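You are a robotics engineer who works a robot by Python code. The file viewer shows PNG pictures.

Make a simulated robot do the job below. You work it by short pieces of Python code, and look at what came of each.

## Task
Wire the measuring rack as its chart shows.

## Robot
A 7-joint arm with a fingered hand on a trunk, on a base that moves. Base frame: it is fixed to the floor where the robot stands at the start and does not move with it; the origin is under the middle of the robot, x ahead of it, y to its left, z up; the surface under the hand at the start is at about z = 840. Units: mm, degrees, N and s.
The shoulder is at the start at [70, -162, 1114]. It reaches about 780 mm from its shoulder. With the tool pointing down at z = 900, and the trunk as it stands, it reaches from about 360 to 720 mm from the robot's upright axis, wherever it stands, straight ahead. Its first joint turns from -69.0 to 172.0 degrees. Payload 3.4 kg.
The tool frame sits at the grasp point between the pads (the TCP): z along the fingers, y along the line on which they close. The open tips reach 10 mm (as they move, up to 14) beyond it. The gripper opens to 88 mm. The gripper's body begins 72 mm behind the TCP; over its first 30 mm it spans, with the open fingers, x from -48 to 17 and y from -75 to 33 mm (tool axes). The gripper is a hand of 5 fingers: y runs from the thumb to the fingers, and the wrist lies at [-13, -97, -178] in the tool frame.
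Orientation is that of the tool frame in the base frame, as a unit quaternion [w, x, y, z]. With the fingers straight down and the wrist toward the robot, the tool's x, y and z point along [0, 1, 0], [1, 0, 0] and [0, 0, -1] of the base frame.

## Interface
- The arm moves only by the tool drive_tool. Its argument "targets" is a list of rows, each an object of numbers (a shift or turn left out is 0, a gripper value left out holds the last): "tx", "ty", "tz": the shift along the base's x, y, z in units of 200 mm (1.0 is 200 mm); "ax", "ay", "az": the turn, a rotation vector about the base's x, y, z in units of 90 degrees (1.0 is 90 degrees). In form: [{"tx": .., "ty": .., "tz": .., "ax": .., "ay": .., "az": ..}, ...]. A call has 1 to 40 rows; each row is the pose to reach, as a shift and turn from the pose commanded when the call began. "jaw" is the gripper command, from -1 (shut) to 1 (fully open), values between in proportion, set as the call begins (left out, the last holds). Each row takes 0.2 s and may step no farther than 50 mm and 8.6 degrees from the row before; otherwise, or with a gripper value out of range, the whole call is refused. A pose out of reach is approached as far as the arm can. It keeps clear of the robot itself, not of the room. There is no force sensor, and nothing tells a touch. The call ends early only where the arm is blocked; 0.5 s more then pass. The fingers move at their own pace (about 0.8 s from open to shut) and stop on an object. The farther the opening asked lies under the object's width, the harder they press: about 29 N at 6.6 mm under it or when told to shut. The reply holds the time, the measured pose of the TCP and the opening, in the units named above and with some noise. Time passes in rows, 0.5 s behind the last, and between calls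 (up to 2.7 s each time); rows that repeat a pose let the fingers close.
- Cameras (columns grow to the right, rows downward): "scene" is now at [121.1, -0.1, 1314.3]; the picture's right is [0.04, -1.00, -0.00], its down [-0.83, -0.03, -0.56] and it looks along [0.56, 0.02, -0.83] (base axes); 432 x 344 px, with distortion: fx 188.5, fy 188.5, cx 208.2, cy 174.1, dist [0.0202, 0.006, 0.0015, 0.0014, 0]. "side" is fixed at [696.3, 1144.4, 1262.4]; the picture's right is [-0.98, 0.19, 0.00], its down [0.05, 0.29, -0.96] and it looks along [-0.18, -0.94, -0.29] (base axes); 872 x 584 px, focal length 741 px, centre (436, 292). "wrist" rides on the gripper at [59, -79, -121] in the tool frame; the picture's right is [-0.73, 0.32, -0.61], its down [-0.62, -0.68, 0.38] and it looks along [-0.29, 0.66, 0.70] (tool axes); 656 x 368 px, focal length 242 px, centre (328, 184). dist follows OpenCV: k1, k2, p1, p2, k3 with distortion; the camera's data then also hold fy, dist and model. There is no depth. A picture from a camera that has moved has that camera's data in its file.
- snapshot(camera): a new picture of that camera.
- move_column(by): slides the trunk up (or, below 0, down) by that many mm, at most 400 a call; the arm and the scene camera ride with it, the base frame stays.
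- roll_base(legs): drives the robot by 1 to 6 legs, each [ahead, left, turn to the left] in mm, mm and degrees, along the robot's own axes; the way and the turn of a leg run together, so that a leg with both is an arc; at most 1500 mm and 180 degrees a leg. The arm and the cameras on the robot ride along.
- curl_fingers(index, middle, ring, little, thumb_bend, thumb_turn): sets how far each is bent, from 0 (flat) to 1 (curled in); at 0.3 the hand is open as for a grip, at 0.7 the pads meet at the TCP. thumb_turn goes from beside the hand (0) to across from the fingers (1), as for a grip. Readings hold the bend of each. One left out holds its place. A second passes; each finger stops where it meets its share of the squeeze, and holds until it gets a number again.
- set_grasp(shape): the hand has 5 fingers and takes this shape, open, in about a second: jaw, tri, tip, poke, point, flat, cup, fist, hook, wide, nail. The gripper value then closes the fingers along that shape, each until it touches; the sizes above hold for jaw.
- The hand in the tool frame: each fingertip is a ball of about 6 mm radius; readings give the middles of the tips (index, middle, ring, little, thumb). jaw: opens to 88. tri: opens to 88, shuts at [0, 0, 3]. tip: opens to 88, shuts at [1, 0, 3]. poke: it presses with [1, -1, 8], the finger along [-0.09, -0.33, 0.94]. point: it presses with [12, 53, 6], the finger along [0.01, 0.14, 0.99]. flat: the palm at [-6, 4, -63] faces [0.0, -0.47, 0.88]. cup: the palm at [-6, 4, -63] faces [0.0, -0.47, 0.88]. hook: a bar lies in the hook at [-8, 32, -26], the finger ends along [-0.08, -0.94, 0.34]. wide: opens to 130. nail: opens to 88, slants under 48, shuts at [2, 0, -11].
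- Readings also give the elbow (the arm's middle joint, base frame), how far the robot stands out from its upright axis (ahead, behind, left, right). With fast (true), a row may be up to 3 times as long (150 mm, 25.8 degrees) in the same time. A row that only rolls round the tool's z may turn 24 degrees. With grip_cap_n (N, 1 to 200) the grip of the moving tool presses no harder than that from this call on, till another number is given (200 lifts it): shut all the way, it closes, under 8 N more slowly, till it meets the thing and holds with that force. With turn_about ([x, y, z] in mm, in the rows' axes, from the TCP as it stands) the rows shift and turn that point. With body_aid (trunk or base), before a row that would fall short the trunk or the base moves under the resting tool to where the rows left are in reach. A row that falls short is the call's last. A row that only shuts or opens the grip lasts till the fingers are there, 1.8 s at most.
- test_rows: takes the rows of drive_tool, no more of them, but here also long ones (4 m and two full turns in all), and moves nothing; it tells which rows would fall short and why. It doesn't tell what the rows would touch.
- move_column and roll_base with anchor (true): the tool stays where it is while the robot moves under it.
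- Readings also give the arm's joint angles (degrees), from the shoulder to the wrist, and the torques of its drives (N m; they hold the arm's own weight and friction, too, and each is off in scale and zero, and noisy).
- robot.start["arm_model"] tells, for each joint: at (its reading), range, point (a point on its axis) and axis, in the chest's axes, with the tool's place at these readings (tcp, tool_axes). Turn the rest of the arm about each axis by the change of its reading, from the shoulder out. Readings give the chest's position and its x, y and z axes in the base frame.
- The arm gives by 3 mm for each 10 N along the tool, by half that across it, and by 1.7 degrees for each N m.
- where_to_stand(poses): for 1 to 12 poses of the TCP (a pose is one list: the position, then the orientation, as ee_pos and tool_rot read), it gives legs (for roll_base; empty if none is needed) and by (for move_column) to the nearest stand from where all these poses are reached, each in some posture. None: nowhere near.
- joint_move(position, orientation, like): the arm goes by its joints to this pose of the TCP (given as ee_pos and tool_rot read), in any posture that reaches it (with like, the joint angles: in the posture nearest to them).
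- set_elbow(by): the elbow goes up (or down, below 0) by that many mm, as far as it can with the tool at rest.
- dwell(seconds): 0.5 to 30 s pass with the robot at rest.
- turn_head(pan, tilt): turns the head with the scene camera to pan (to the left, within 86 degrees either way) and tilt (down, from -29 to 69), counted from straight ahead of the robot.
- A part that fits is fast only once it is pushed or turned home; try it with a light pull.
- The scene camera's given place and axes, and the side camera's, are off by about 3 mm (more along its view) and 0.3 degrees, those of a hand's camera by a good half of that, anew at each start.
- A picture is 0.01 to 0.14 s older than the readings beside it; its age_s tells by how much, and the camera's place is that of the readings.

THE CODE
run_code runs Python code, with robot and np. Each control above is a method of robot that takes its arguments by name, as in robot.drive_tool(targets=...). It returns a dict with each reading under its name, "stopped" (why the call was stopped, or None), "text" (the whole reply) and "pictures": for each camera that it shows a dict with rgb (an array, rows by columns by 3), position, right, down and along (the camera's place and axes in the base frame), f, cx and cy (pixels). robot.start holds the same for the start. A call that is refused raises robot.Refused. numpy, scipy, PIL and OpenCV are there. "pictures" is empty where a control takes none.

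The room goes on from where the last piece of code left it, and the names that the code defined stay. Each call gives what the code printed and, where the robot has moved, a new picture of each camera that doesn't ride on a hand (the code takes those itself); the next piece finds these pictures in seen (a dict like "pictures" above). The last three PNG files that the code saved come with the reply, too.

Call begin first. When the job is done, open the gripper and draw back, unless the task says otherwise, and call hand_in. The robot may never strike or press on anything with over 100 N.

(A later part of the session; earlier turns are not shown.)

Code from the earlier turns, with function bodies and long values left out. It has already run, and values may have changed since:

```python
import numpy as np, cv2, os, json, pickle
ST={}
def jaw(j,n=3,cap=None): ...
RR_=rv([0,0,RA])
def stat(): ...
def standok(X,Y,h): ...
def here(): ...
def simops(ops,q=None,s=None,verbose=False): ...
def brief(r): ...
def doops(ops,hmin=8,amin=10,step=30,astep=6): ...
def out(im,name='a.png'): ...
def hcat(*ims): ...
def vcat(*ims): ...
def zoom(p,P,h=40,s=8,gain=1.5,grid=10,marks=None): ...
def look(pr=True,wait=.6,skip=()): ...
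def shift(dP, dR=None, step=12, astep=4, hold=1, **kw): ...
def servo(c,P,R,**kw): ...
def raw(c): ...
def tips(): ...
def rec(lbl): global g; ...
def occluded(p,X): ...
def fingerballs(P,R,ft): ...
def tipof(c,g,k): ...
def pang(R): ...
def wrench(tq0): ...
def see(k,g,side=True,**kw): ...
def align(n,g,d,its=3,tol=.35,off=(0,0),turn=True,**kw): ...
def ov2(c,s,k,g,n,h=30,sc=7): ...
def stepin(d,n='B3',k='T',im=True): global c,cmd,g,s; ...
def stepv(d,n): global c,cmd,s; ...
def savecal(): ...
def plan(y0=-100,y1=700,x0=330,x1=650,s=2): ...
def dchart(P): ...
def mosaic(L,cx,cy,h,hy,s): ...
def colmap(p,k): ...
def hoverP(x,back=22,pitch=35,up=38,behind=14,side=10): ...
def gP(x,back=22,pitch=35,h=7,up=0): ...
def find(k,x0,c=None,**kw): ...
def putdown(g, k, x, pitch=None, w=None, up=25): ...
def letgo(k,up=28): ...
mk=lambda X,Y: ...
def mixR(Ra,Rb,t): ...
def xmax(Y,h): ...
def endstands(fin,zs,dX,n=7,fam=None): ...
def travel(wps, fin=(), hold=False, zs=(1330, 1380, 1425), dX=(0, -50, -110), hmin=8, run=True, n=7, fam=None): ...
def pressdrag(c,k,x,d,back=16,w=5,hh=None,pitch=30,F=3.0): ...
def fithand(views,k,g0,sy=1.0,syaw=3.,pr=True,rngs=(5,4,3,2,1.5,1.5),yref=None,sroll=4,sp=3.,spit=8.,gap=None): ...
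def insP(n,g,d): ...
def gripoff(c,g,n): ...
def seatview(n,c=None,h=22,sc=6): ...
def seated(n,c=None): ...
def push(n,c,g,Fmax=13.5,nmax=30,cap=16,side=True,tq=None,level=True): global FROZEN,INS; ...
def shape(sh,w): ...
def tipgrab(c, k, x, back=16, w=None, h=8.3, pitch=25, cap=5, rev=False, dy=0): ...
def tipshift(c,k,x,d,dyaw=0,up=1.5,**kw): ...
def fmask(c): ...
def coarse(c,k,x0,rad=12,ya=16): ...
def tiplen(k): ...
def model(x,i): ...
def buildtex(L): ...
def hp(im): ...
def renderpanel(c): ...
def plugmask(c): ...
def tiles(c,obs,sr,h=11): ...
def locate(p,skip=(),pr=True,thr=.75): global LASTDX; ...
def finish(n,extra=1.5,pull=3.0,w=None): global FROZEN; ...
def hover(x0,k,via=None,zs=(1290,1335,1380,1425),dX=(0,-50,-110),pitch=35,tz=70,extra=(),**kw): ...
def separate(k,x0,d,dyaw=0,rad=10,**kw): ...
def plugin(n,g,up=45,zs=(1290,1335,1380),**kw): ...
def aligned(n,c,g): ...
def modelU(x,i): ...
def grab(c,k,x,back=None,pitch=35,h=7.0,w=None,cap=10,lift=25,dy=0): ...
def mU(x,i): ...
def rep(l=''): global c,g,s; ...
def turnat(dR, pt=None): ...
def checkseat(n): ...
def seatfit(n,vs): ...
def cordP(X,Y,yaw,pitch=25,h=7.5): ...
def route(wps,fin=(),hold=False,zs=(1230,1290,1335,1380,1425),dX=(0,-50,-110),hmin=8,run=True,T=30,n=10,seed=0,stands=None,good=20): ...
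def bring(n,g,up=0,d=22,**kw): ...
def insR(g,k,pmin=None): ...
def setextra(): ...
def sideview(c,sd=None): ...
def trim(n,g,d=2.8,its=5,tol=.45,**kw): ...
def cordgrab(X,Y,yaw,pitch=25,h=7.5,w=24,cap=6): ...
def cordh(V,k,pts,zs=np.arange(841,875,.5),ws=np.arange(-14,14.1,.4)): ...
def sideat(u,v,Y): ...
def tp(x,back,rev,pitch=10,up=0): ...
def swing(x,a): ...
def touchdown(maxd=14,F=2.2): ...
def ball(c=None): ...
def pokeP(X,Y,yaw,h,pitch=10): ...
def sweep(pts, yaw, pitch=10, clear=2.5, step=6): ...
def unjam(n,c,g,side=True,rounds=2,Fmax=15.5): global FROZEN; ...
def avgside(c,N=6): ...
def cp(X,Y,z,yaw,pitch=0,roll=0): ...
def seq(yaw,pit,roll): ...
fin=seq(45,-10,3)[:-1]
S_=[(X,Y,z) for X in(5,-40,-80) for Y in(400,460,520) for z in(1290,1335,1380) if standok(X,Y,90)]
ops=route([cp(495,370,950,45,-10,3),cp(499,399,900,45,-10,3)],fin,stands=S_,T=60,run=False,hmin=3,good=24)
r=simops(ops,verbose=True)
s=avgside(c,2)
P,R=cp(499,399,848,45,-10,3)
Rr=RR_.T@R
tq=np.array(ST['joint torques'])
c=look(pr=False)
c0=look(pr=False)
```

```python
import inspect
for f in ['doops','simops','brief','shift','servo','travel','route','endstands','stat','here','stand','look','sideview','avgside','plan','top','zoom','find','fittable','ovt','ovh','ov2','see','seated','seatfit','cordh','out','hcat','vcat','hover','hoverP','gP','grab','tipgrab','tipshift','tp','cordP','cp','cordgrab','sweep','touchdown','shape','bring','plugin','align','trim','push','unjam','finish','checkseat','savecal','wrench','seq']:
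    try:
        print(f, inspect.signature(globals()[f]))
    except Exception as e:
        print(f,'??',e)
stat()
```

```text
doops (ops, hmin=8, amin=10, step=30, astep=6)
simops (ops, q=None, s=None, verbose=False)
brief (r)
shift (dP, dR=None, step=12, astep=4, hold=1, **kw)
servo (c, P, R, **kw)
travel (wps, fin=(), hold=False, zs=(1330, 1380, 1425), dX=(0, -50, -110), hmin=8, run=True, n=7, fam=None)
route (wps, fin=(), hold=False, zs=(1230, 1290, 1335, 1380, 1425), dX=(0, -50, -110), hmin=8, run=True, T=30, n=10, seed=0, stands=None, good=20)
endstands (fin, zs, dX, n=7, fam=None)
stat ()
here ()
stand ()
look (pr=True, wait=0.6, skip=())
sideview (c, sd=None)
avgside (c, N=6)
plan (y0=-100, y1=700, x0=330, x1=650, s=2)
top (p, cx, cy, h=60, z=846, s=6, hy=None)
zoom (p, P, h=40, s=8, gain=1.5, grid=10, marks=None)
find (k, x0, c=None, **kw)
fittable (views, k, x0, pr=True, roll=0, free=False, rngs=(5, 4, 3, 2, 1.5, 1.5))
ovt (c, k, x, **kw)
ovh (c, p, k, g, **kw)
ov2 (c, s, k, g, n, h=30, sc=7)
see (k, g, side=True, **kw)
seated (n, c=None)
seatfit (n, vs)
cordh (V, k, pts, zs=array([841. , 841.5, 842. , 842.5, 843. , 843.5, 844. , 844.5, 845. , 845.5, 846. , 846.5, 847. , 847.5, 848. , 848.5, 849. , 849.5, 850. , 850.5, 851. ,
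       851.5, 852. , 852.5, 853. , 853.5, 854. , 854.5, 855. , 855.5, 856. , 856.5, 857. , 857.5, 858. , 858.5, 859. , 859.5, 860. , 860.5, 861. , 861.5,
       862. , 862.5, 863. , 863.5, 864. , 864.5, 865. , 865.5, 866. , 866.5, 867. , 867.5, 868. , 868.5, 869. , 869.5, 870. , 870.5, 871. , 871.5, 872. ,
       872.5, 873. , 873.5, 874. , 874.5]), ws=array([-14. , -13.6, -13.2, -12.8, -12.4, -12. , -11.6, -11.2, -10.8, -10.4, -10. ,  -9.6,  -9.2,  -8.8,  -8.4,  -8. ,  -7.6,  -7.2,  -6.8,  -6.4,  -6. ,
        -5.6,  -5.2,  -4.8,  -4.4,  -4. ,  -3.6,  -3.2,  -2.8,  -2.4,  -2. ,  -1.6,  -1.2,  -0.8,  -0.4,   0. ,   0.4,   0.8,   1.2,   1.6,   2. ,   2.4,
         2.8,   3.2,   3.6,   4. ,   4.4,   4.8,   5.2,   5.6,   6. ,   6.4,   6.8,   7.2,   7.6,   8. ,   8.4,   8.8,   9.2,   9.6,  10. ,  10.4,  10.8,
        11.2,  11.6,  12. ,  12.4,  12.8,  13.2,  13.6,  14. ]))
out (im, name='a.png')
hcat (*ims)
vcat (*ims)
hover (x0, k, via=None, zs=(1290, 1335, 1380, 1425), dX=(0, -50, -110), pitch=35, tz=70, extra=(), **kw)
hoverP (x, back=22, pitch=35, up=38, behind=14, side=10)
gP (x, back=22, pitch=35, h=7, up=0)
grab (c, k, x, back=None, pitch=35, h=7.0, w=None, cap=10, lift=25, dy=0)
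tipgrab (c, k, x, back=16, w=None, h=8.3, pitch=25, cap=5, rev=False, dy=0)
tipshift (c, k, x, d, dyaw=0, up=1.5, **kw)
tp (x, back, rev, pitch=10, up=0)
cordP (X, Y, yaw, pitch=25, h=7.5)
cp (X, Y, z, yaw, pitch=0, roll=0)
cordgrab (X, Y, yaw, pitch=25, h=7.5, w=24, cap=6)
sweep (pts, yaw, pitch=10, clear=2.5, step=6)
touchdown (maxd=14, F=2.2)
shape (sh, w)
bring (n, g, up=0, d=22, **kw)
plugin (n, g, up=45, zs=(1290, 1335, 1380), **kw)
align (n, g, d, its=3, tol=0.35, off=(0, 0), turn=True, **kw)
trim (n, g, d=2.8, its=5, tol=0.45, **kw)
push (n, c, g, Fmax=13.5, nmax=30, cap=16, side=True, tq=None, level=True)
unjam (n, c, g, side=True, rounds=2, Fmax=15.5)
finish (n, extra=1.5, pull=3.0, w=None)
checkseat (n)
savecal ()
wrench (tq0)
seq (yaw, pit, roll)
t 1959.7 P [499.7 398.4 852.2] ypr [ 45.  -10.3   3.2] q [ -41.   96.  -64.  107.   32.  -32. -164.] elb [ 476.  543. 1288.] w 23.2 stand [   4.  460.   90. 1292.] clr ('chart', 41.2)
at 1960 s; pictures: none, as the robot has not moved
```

```python
import glob,re
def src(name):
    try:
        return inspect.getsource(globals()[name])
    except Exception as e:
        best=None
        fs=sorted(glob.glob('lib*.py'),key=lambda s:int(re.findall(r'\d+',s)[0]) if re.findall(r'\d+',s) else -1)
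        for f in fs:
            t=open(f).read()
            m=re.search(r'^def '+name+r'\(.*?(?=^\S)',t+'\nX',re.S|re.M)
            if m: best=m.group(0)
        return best
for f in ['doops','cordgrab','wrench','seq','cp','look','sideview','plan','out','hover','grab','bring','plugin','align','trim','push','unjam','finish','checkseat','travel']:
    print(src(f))
```

```text
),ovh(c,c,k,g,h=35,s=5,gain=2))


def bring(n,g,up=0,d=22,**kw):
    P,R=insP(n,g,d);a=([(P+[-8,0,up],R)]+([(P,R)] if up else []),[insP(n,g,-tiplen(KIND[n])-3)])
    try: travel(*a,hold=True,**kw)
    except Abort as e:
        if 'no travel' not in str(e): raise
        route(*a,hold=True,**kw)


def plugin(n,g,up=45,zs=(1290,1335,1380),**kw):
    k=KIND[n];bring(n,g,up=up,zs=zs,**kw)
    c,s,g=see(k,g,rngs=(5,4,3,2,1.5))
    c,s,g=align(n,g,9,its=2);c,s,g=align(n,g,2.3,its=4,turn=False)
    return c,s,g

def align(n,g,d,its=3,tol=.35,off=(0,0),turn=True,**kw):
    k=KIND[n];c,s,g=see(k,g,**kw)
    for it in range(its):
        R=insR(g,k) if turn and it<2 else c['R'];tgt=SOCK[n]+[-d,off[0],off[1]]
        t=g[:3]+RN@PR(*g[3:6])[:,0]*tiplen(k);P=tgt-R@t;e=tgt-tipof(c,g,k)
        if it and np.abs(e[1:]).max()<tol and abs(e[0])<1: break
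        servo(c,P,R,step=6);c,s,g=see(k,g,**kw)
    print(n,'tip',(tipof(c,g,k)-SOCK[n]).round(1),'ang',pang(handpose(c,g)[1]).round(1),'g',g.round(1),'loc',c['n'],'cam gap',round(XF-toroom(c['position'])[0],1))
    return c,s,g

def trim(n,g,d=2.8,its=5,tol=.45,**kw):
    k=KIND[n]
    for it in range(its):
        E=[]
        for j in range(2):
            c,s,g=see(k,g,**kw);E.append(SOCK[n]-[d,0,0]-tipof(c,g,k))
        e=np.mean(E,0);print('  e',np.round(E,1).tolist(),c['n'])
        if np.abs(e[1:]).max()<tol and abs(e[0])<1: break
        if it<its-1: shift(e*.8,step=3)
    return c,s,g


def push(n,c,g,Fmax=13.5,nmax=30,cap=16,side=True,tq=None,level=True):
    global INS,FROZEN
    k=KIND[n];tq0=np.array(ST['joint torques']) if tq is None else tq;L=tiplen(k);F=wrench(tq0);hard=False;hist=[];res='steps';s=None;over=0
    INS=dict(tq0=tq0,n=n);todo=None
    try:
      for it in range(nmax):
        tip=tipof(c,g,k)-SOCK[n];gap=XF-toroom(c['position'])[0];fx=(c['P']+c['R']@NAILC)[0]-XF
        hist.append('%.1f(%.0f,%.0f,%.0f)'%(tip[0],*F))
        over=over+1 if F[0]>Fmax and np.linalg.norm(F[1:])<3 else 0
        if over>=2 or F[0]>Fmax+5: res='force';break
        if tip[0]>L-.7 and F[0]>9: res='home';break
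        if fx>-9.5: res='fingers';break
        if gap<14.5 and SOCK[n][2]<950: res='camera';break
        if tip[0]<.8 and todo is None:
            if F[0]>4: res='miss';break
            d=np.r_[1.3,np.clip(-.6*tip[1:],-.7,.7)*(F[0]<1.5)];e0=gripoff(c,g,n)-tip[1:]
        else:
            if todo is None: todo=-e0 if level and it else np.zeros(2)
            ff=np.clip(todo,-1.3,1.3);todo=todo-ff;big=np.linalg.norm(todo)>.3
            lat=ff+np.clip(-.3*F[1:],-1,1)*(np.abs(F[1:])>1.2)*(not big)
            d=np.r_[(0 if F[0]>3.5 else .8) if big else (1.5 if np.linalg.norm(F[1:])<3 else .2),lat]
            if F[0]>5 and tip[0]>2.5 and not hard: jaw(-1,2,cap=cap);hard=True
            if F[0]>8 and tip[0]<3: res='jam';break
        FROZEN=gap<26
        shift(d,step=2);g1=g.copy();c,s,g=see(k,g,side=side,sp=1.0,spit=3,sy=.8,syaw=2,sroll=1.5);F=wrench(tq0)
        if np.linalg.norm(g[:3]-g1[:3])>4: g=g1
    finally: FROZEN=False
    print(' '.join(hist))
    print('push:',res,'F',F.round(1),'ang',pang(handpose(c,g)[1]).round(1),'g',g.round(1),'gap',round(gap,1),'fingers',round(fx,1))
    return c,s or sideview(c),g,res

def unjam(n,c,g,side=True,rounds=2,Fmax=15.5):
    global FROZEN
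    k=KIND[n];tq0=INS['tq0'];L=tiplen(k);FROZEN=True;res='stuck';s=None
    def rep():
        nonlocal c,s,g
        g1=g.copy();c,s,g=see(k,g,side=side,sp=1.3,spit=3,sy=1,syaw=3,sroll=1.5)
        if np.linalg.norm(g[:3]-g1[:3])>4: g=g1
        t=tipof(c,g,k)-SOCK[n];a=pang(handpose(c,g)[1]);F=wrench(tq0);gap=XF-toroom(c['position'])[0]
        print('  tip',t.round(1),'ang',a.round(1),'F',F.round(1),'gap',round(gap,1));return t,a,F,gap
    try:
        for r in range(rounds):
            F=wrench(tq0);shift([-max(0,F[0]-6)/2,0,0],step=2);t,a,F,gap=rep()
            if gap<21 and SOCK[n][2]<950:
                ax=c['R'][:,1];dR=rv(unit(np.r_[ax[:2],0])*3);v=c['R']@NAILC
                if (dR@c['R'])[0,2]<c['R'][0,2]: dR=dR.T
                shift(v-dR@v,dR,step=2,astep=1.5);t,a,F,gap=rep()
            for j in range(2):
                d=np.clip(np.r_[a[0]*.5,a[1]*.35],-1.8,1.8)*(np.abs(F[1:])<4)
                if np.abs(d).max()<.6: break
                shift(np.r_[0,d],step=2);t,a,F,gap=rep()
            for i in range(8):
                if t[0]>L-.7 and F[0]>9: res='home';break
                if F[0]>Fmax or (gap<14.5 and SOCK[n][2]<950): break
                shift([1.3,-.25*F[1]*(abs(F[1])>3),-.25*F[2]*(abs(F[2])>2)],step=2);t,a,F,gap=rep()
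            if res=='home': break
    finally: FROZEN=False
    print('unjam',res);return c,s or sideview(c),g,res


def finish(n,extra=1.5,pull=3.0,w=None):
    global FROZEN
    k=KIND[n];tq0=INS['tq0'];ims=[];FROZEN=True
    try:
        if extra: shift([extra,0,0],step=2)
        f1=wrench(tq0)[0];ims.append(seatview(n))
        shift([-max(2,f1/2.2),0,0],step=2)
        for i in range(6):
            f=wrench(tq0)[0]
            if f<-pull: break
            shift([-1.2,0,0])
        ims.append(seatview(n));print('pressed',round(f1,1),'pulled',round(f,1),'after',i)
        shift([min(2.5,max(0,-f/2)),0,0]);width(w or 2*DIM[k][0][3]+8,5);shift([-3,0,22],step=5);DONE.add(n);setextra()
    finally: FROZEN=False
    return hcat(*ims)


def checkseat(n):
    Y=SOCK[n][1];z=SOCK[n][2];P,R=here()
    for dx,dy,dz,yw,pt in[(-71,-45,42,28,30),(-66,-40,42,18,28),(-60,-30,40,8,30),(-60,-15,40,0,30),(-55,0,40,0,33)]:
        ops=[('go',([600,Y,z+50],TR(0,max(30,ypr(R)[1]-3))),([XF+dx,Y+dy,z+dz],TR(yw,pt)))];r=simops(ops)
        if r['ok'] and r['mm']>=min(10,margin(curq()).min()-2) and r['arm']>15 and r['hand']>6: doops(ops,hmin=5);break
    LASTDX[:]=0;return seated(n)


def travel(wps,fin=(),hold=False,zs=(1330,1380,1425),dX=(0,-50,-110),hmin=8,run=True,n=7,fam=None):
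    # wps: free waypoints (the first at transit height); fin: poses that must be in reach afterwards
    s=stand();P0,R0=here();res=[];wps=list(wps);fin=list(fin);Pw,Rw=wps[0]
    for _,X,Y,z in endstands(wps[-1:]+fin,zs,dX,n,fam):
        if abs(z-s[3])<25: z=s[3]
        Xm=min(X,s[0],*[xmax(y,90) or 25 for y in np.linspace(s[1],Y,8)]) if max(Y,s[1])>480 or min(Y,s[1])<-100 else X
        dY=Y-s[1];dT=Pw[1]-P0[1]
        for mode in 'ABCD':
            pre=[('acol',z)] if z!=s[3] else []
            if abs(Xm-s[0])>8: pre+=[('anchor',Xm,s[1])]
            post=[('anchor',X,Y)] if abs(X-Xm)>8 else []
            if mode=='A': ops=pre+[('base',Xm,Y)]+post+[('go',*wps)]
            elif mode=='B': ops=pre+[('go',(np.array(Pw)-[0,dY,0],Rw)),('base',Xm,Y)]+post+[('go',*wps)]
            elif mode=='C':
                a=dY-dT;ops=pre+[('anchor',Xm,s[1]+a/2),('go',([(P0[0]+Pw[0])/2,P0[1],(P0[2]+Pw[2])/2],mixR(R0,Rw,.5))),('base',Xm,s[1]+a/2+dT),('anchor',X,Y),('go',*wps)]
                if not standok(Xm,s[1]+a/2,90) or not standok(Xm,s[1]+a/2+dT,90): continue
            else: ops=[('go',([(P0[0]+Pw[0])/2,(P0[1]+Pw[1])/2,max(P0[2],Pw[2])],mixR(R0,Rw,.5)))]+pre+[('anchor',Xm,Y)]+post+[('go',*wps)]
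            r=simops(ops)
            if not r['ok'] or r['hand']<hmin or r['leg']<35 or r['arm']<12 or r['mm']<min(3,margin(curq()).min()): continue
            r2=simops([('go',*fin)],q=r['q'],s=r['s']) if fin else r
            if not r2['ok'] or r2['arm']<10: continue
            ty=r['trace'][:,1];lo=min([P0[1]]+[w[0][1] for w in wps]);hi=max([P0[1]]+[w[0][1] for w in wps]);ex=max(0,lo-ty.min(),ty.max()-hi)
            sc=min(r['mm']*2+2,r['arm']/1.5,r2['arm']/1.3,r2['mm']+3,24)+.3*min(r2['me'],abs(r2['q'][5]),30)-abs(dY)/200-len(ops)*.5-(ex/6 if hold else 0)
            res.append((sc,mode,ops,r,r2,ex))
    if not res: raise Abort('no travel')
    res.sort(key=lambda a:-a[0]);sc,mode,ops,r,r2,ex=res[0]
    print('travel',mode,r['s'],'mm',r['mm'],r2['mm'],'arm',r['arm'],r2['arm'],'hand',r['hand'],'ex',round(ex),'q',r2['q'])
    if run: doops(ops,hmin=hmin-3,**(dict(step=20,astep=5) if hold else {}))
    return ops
at 1960 s; pictures: none, as the robot has not moved
```

```python
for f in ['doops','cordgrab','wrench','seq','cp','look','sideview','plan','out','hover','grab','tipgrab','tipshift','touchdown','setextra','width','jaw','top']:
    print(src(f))
c=look();s=sideview(c)
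out(hcat(c['rgb'],s['rgb']))
```

```text
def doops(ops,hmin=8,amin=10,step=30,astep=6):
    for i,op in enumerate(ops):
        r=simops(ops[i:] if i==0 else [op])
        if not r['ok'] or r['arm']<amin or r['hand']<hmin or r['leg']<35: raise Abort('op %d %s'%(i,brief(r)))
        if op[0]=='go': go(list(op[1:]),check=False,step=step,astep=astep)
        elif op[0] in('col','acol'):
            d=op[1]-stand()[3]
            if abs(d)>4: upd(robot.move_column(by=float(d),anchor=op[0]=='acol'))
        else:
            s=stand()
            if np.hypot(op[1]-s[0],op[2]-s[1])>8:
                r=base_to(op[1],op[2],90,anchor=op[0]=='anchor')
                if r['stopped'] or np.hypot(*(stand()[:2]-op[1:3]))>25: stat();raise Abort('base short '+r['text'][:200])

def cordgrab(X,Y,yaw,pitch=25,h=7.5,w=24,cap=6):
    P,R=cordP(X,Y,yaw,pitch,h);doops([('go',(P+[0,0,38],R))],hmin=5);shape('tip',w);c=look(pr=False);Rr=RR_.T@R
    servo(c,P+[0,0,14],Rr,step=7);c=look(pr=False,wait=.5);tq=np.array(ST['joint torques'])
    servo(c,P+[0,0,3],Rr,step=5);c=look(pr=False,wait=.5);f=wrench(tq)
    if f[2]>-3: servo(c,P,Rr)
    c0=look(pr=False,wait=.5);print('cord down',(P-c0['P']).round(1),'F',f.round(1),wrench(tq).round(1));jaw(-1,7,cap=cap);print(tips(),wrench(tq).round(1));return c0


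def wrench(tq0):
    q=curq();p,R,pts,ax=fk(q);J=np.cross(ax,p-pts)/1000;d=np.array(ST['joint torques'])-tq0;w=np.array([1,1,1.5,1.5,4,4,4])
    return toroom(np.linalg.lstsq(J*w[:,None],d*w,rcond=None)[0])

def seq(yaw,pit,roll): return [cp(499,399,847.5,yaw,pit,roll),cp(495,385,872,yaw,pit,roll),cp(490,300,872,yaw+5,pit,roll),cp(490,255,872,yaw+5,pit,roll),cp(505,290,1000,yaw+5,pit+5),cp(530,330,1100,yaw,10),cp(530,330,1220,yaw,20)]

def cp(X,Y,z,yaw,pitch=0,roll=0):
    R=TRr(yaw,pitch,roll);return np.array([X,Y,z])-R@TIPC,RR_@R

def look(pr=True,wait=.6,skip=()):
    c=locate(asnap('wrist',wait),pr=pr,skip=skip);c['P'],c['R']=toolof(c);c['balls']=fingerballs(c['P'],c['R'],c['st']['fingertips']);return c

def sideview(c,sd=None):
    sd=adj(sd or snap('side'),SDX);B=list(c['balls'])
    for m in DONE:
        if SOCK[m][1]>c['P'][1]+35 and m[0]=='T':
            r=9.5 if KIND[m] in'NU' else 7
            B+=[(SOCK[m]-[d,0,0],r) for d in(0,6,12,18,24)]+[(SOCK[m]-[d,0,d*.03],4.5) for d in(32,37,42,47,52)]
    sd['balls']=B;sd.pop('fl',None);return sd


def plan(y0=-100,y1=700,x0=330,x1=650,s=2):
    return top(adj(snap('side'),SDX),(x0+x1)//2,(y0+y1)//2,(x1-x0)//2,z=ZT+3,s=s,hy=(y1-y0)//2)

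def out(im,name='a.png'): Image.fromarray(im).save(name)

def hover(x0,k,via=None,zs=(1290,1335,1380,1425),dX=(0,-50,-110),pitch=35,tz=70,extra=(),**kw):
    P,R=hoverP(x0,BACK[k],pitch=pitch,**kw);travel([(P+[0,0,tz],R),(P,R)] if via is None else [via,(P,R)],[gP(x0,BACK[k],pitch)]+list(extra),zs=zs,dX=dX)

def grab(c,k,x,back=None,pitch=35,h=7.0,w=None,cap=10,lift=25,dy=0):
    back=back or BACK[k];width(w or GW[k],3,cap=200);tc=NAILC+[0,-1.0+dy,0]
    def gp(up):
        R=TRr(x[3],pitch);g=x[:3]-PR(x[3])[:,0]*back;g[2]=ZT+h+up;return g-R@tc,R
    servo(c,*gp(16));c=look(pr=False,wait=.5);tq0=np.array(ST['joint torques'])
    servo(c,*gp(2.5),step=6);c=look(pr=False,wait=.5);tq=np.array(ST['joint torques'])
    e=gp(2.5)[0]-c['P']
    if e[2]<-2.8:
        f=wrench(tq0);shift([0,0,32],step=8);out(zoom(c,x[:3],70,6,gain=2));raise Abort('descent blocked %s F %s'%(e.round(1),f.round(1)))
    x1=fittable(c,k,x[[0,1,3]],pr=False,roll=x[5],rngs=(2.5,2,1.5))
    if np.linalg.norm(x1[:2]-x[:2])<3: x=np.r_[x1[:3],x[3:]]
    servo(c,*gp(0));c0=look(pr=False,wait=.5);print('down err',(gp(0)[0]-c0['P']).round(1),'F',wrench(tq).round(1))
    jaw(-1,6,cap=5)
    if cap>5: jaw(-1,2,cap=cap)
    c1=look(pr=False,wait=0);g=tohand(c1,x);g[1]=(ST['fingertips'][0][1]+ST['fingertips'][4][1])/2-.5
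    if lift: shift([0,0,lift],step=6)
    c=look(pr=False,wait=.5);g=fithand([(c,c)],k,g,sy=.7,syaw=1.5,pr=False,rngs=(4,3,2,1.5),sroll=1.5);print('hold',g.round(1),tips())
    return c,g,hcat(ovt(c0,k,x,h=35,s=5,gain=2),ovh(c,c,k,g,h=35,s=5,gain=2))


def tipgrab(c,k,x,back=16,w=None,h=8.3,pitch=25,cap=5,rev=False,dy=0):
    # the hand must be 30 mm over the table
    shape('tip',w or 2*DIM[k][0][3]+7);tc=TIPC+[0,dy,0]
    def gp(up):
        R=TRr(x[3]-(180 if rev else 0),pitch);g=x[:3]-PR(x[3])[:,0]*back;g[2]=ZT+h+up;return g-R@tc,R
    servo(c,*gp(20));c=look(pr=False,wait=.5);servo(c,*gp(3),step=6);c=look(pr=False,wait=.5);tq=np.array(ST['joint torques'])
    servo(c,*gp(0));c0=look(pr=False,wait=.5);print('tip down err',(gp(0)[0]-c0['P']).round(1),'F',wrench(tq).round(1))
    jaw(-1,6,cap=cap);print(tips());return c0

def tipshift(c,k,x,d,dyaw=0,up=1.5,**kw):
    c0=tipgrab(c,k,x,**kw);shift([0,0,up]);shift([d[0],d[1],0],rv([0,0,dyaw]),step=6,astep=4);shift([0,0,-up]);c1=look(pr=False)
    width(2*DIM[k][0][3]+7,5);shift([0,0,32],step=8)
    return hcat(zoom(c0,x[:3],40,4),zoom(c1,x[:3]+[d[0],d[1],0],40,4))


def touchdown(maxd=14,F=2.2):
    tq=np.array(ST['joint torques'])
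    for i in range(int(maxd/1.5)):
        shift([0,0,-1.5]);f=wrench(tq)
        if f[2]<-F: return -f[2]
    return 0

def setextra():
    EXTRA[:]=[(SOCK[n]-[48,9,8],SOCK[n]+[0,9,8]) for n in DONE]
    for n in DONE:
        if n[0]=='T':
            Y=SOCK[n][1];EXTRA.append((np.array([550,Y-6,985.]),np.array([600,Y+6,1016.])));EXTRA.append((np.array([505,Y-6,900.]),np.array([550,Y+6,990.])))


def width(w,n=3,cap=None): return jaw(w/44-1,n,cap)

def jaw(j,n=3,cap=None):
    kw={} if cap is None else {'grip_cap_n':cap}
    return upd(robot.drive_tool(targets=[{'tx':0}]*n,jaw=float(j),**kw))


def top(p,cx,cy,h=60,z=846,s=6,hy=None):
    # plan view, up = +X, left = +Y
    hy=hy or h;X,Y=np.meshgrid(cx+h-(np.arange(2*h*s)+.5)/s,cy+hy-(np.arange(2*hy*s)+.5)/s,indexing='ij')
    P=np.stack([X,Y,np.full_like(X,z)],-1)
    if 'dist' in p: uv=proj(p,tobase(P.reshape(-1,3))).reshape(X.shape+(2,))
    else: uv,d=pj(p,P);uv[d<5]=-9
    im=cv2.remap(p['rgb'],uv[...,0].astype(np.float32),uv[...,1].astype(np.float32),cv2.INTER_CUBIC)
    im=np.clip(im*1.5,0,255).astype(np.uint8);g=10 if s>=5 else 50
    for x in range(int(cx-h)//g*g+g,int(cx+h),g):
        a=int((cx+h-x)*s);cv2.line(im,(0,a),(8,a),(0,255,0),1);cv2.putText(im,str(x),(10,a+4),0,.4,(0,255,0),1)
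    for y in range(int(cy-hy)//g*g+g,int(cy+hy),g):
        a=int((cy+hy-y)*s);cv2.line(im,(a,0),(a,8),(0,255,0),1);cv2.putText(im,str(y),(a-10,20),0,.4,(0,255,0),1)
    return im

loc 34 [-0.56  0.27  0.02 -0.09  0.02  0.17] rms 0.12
at 1960 s; pictures: scene, side, a.png
```

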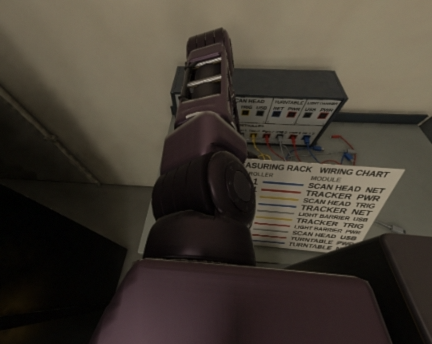

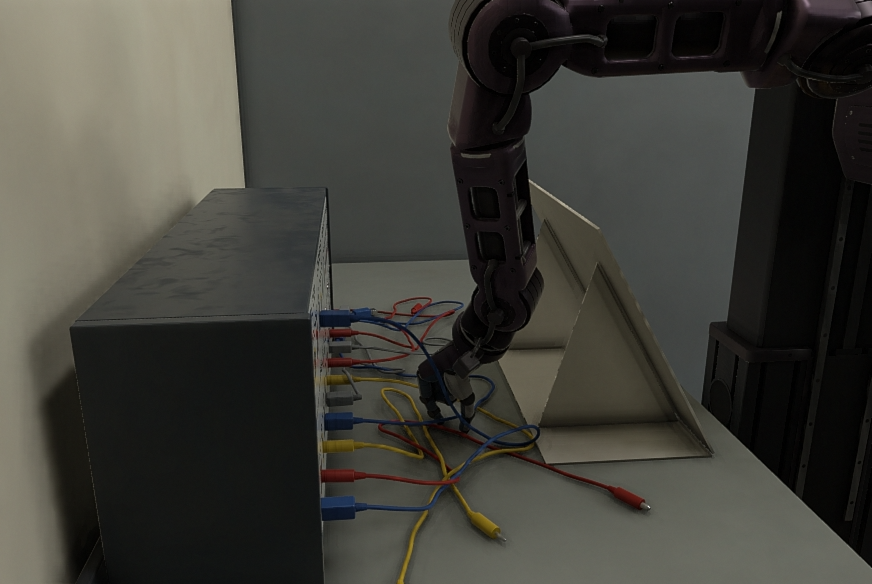

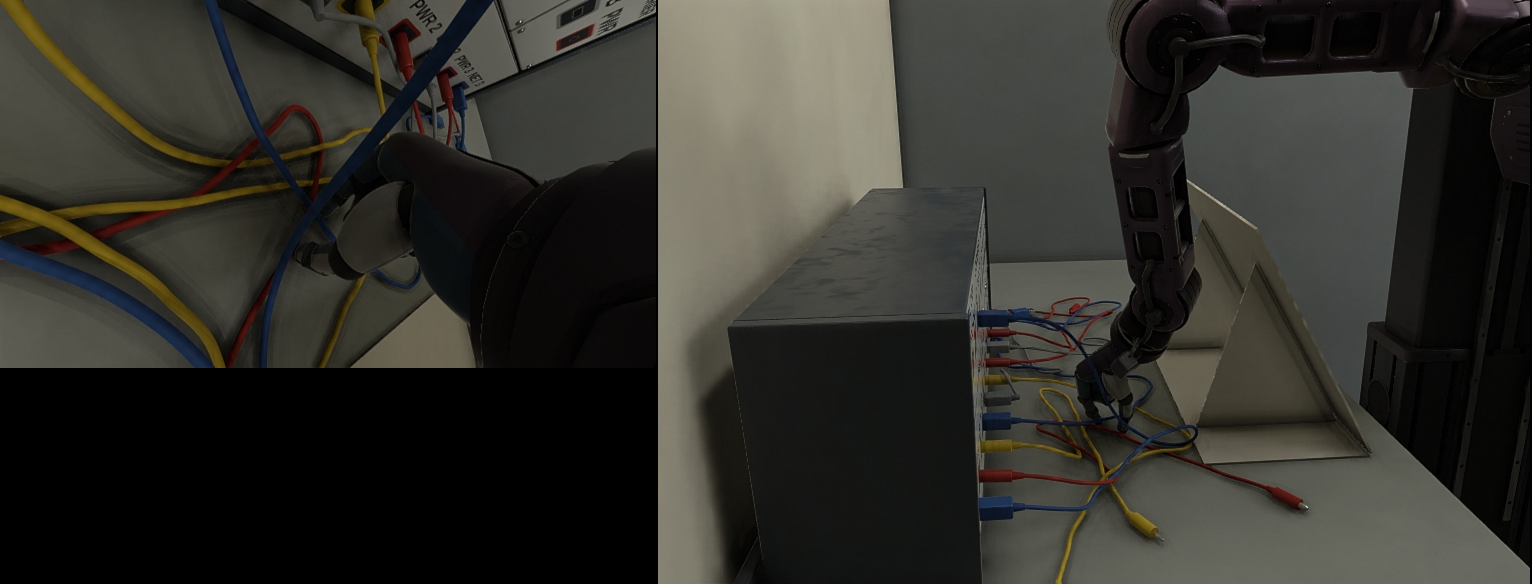

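```python
s=avgside(c)
def crop(p,x0,y0,x1,y1,sc=4,gain=2):
    im=np.clip(p['rgb'][y0:y1,x0:x1].astype(float)*gain,0,255).astype(np.uint8)
    return cv2.resize(im,None,fx=sc,fy=sc,interpolation=cv2.INTER_CUBIC)
out(hcat(crop(c,230,120,430,320,4,2.2),crop(s,380,340,540,480,6,2)))
print(ST['fingertips']); print([ (np.round(b[0],1),b[1]) for b in c['balls'][:12]])
```

```text
[[0.3, 17.0, 3.9], [-6.7, -2.6, -39.4], [-21.1, -4.8, -47.1], [-31.0, -6.7, -51.8], [0.5, -18.1, 2.8]]
[(array([486.2, 411.8, 849.8]), np.float64(7.0)), (array([485.6, 413. , 852.3]), np.float64(7.4)), (array([485. , 414.2, 854.7]), np.float64(7.8)), (array([484.4, 415.4, 857.1]), np.float64(8.2)), (array([483.8, 416.6, 859.6]), np.float64(8.6)), (array([483.2, 417.8, 862. ]), np.float64(9.0)), (array([483.2, 417.8, 862. ]), np.float64(9.0)), (array([482.9, 418.9, 865. ]), np.float64(9.4)), (array([482.5, 420.1, 868. ]), np.float64(9.8)), (array([482.1, 421.2, 871. ]), np.float64(10.2)), (array([481.8, 422.3, 874. ]), np.float64(10.6)), (array([481.4, 423.4, 877.1]), np.float64(11.0))]
at 1960 s; pictures: a.png
```

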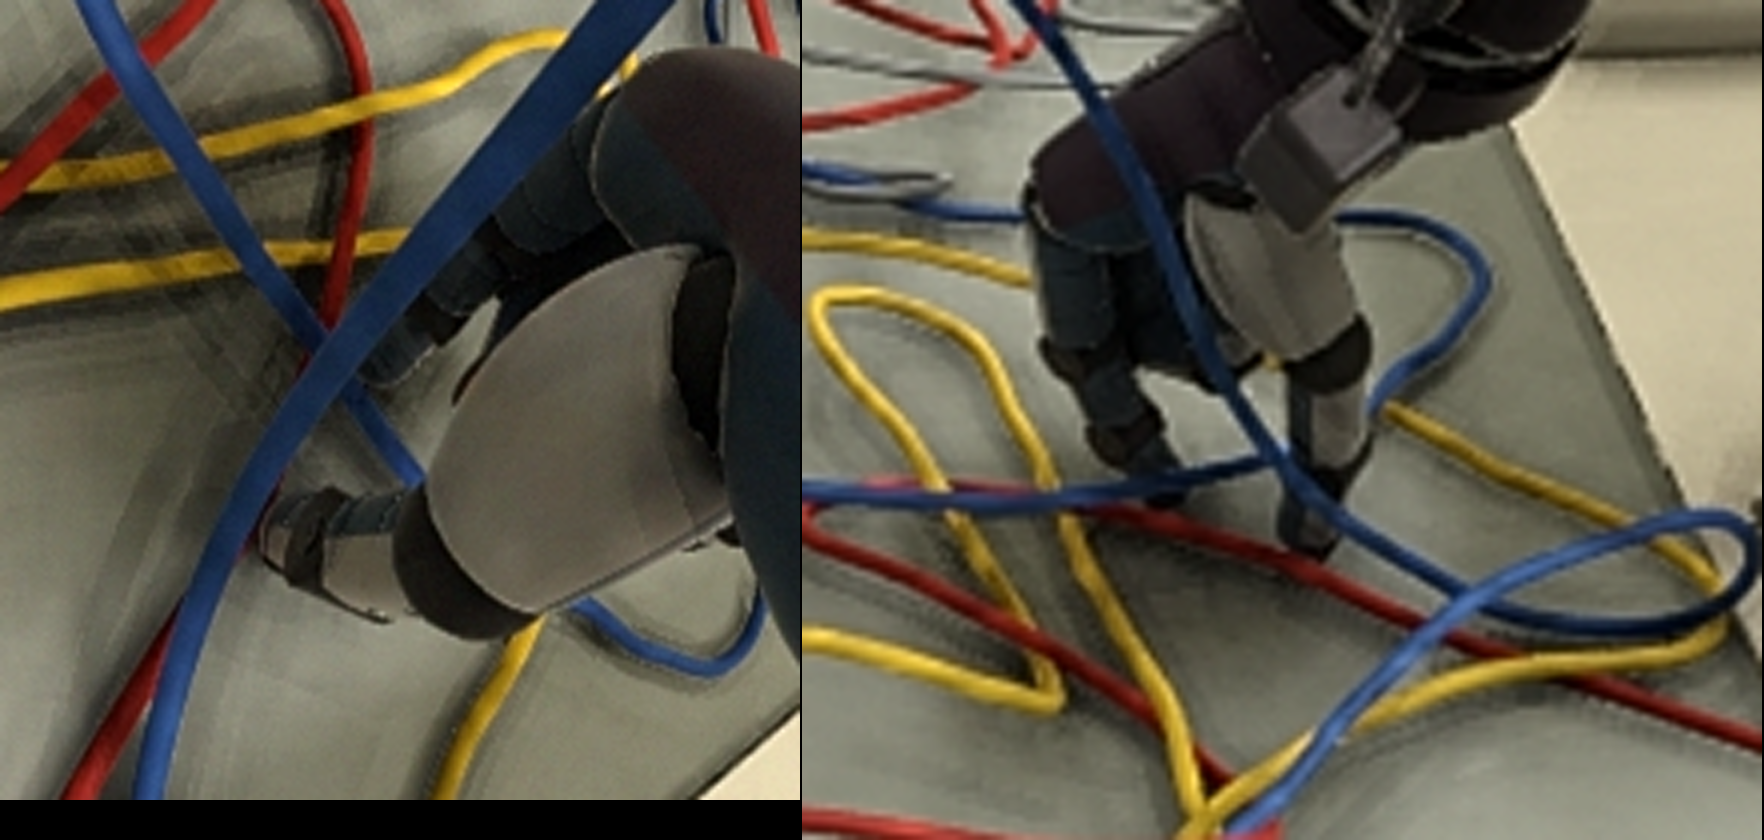

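```python
tqA=np.array(ST['joint torques'])
shift([0,0,1.0])
jaw(-1,7,cap=5);print(tips(),wrench(tqA).round(1))
c=look();s=avgside(c)
out(hcat(crop(c,230,120,430,320,4,2.2),crop(s,380,340,540,480,6,2)))
```

```text
(0.1, [1.8, 3.5, 3.1], [0.2, -3.2, 3.0]) [0.2 0.4 1.3]
loc 33 [-1.02  1.31  0.2  -0.1   0.04  0.06] rms 0.12
at 1964 s; pictures: scene, side, a.png
```

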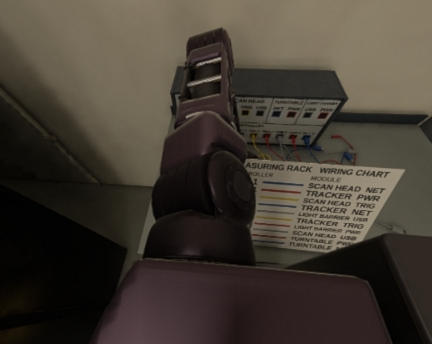

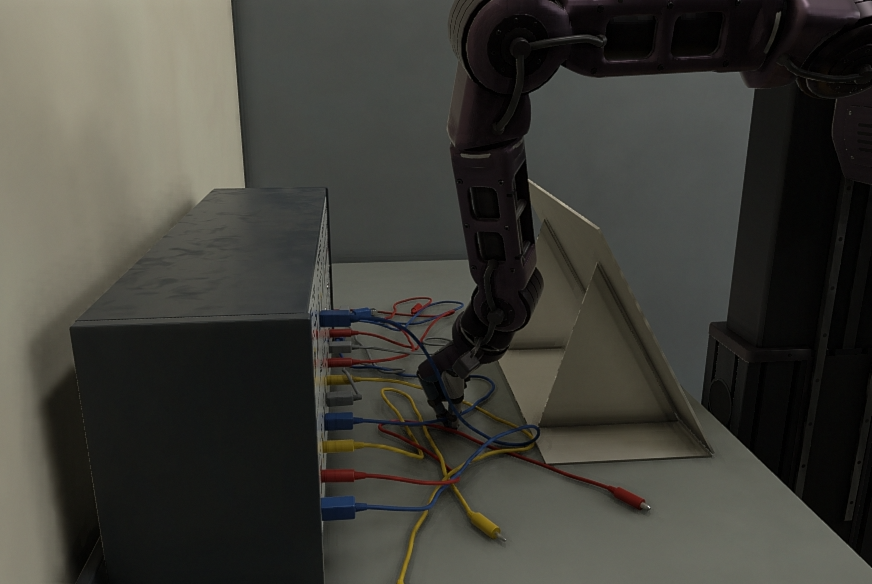

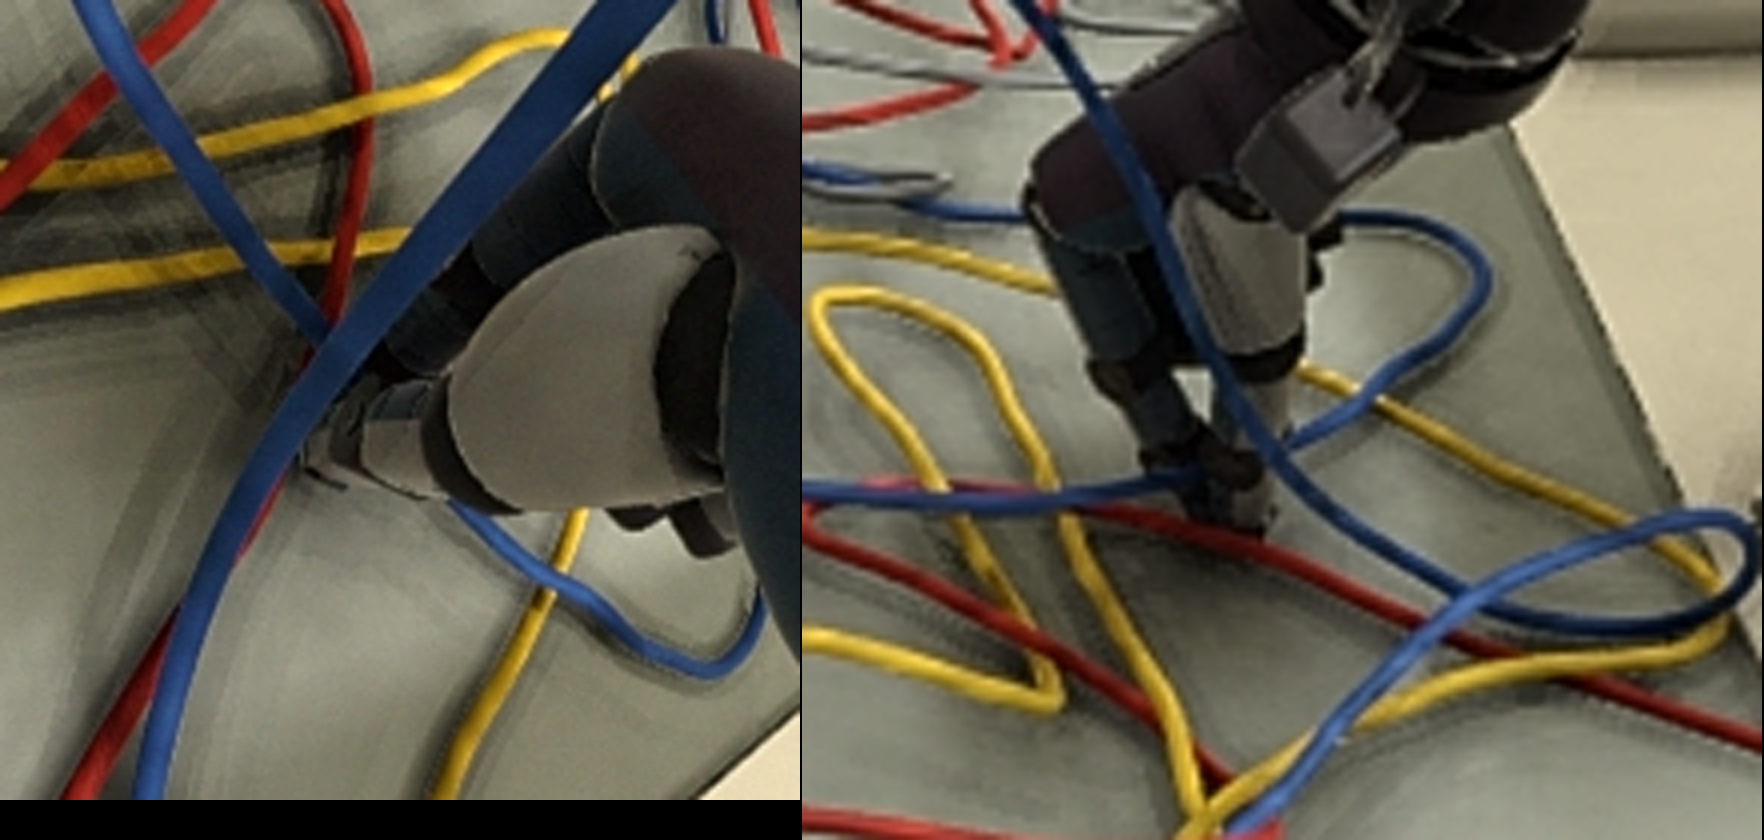

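```python
fin=seq(45,-10,3)
doops([('go',fin[1])],hmin=-12,step=8,astep=3)
tqA=np.array(ST['joint torques'])
c=look();s=avgside(c);i1=hcat(crop(c,230,120,430,320,3,2.2),crop(s,380,320,540,460,4,2))
doops([('go',cp(492,340,872,47,-10,3))],hmin=-12,step=8,astep=3);print(wrench(tqA).round(1))
c=look();s=avgside(c);i2=hcat(crop(c,230,120,430,320,3,2.2),crop(s,380,320,540,460,4,2))
out(vcat(i1,i2));stat()
```

```text
loc 53 [ 0.05  1.94 -0.21  0.07  0.05  0.22] rms 0.12
[-3.  -7.2 -3.2]
loc 44 [-1.26  1.62  1.55 -0.03  0.03  0.09] rms 0.13
t 1968.5 P [495.3 342.3 872.7] ypr [47.1 -9.9  2.7] q [ -41.   95.  -76.  109.    7.  -33. -141.] elb [ 472.  531. 1288.] w 0.1 stand [   6.  462.   90. 1291.] clr ('chart', 33.2)
at 1969 s; pictures: scene, side, a.png
```

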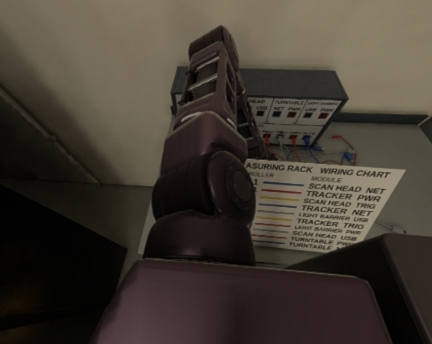

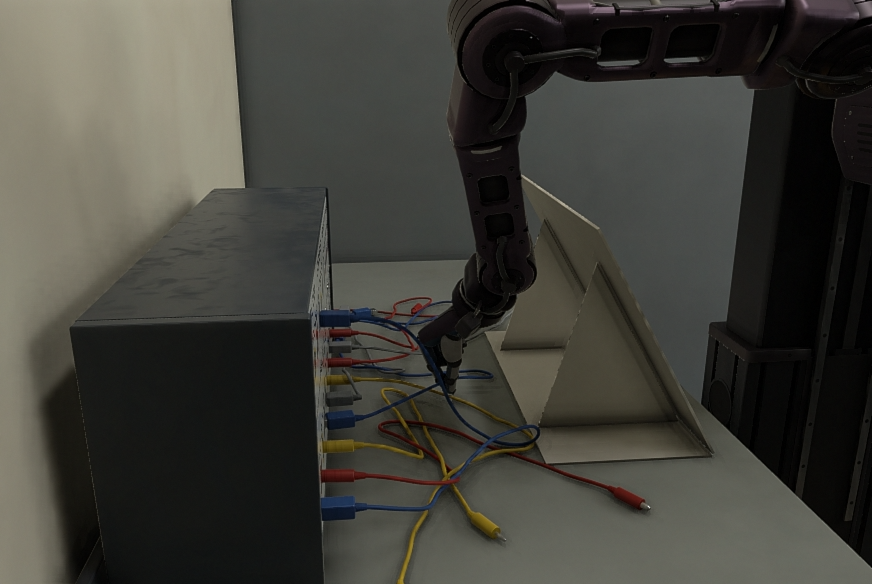

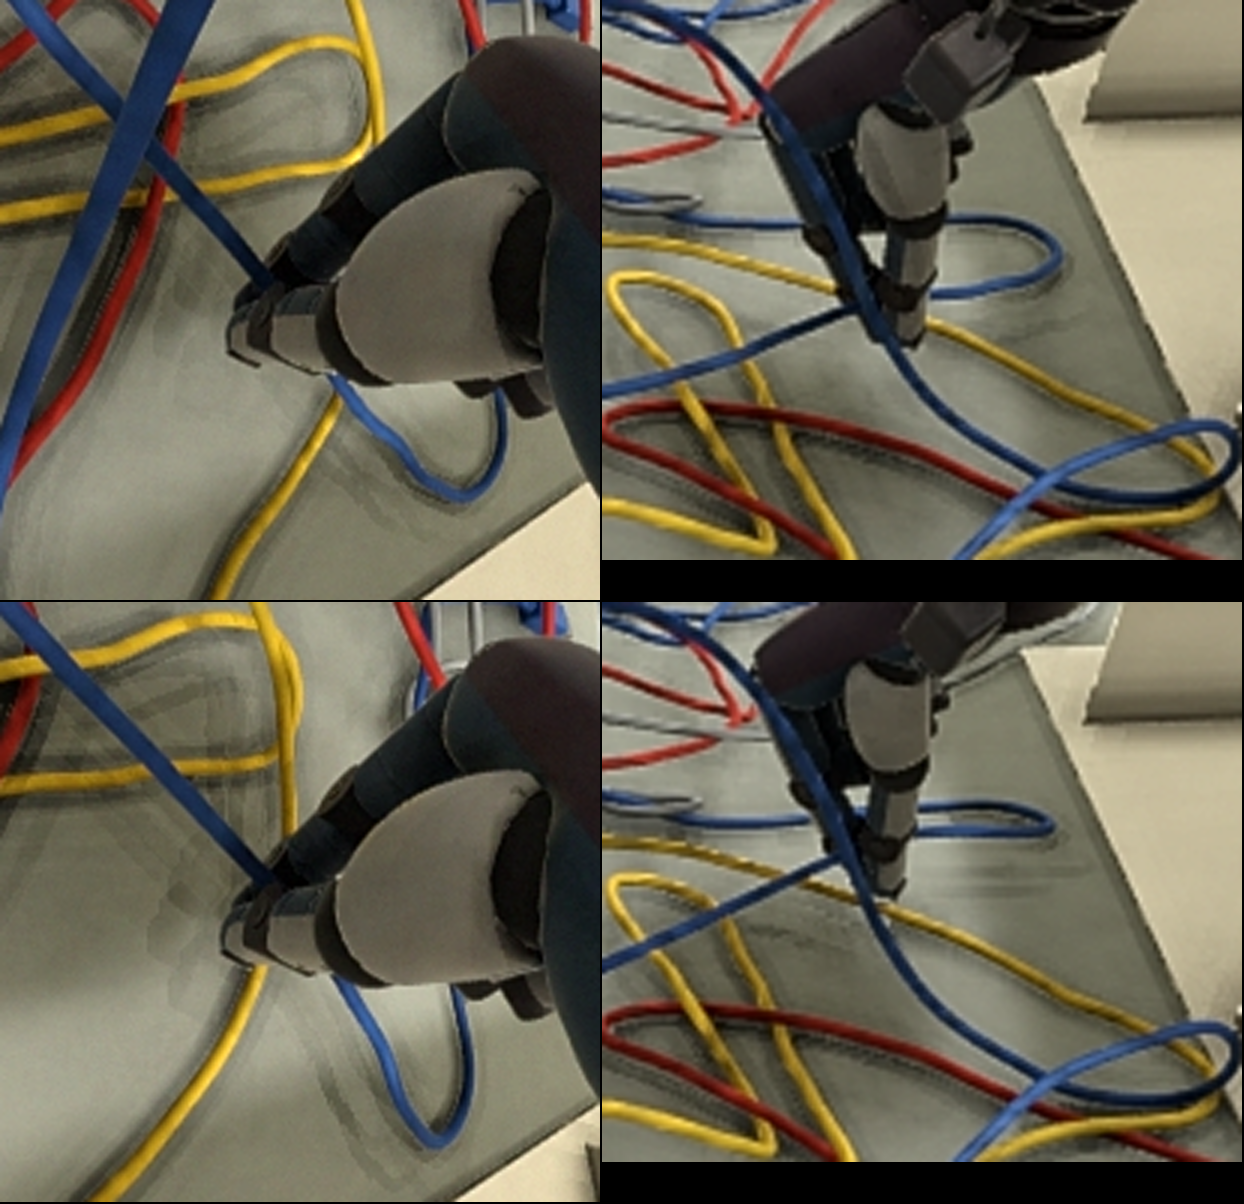

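```python
tqB=np.array(ST['joint torques'])
P0,R0=here()
for i in range(3):
    shift([2,2.2,0]);print(wrench(tqB).round(1),tips())
c=look();s=avgside(c)
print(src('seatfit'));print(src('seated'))
print(seatfit('B4',[s]))
out(hcat(crop(c,130,0,430,320,2,2.2),crop(s,300,320,540,470,5,2)))
```

```text
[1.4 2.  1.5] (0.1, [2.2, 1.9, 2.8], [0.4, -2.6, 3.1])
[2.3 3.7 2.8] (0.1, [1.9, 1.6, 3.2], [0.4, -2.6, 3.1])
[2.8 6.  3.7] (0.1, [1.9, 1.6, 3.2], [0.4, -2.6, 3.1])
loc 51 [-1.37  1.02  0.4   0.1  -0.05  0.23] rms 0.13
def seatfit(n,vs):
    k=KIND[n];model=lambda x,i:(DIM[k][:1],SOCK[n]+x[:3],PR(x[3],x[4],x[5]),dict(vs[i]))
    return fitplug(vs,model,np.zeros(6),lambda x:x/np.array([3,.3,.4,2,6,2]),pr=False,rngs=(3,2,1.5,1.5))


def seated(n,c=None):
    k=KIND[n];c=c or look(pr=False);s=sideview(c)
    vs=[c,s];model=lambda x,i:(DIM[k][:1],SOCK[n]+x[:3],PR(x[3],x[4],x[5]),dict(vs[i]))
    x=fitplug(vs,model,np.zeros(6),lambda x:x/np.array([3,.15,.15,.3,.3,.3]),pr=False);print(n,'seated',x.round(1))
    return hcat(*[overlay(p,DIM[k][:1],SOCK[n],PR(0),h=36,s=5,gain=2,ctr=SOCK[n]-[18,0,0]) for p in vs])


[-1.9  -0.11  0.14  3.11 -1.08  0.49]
at 1971 s; pictures: scene, side, a.png
```

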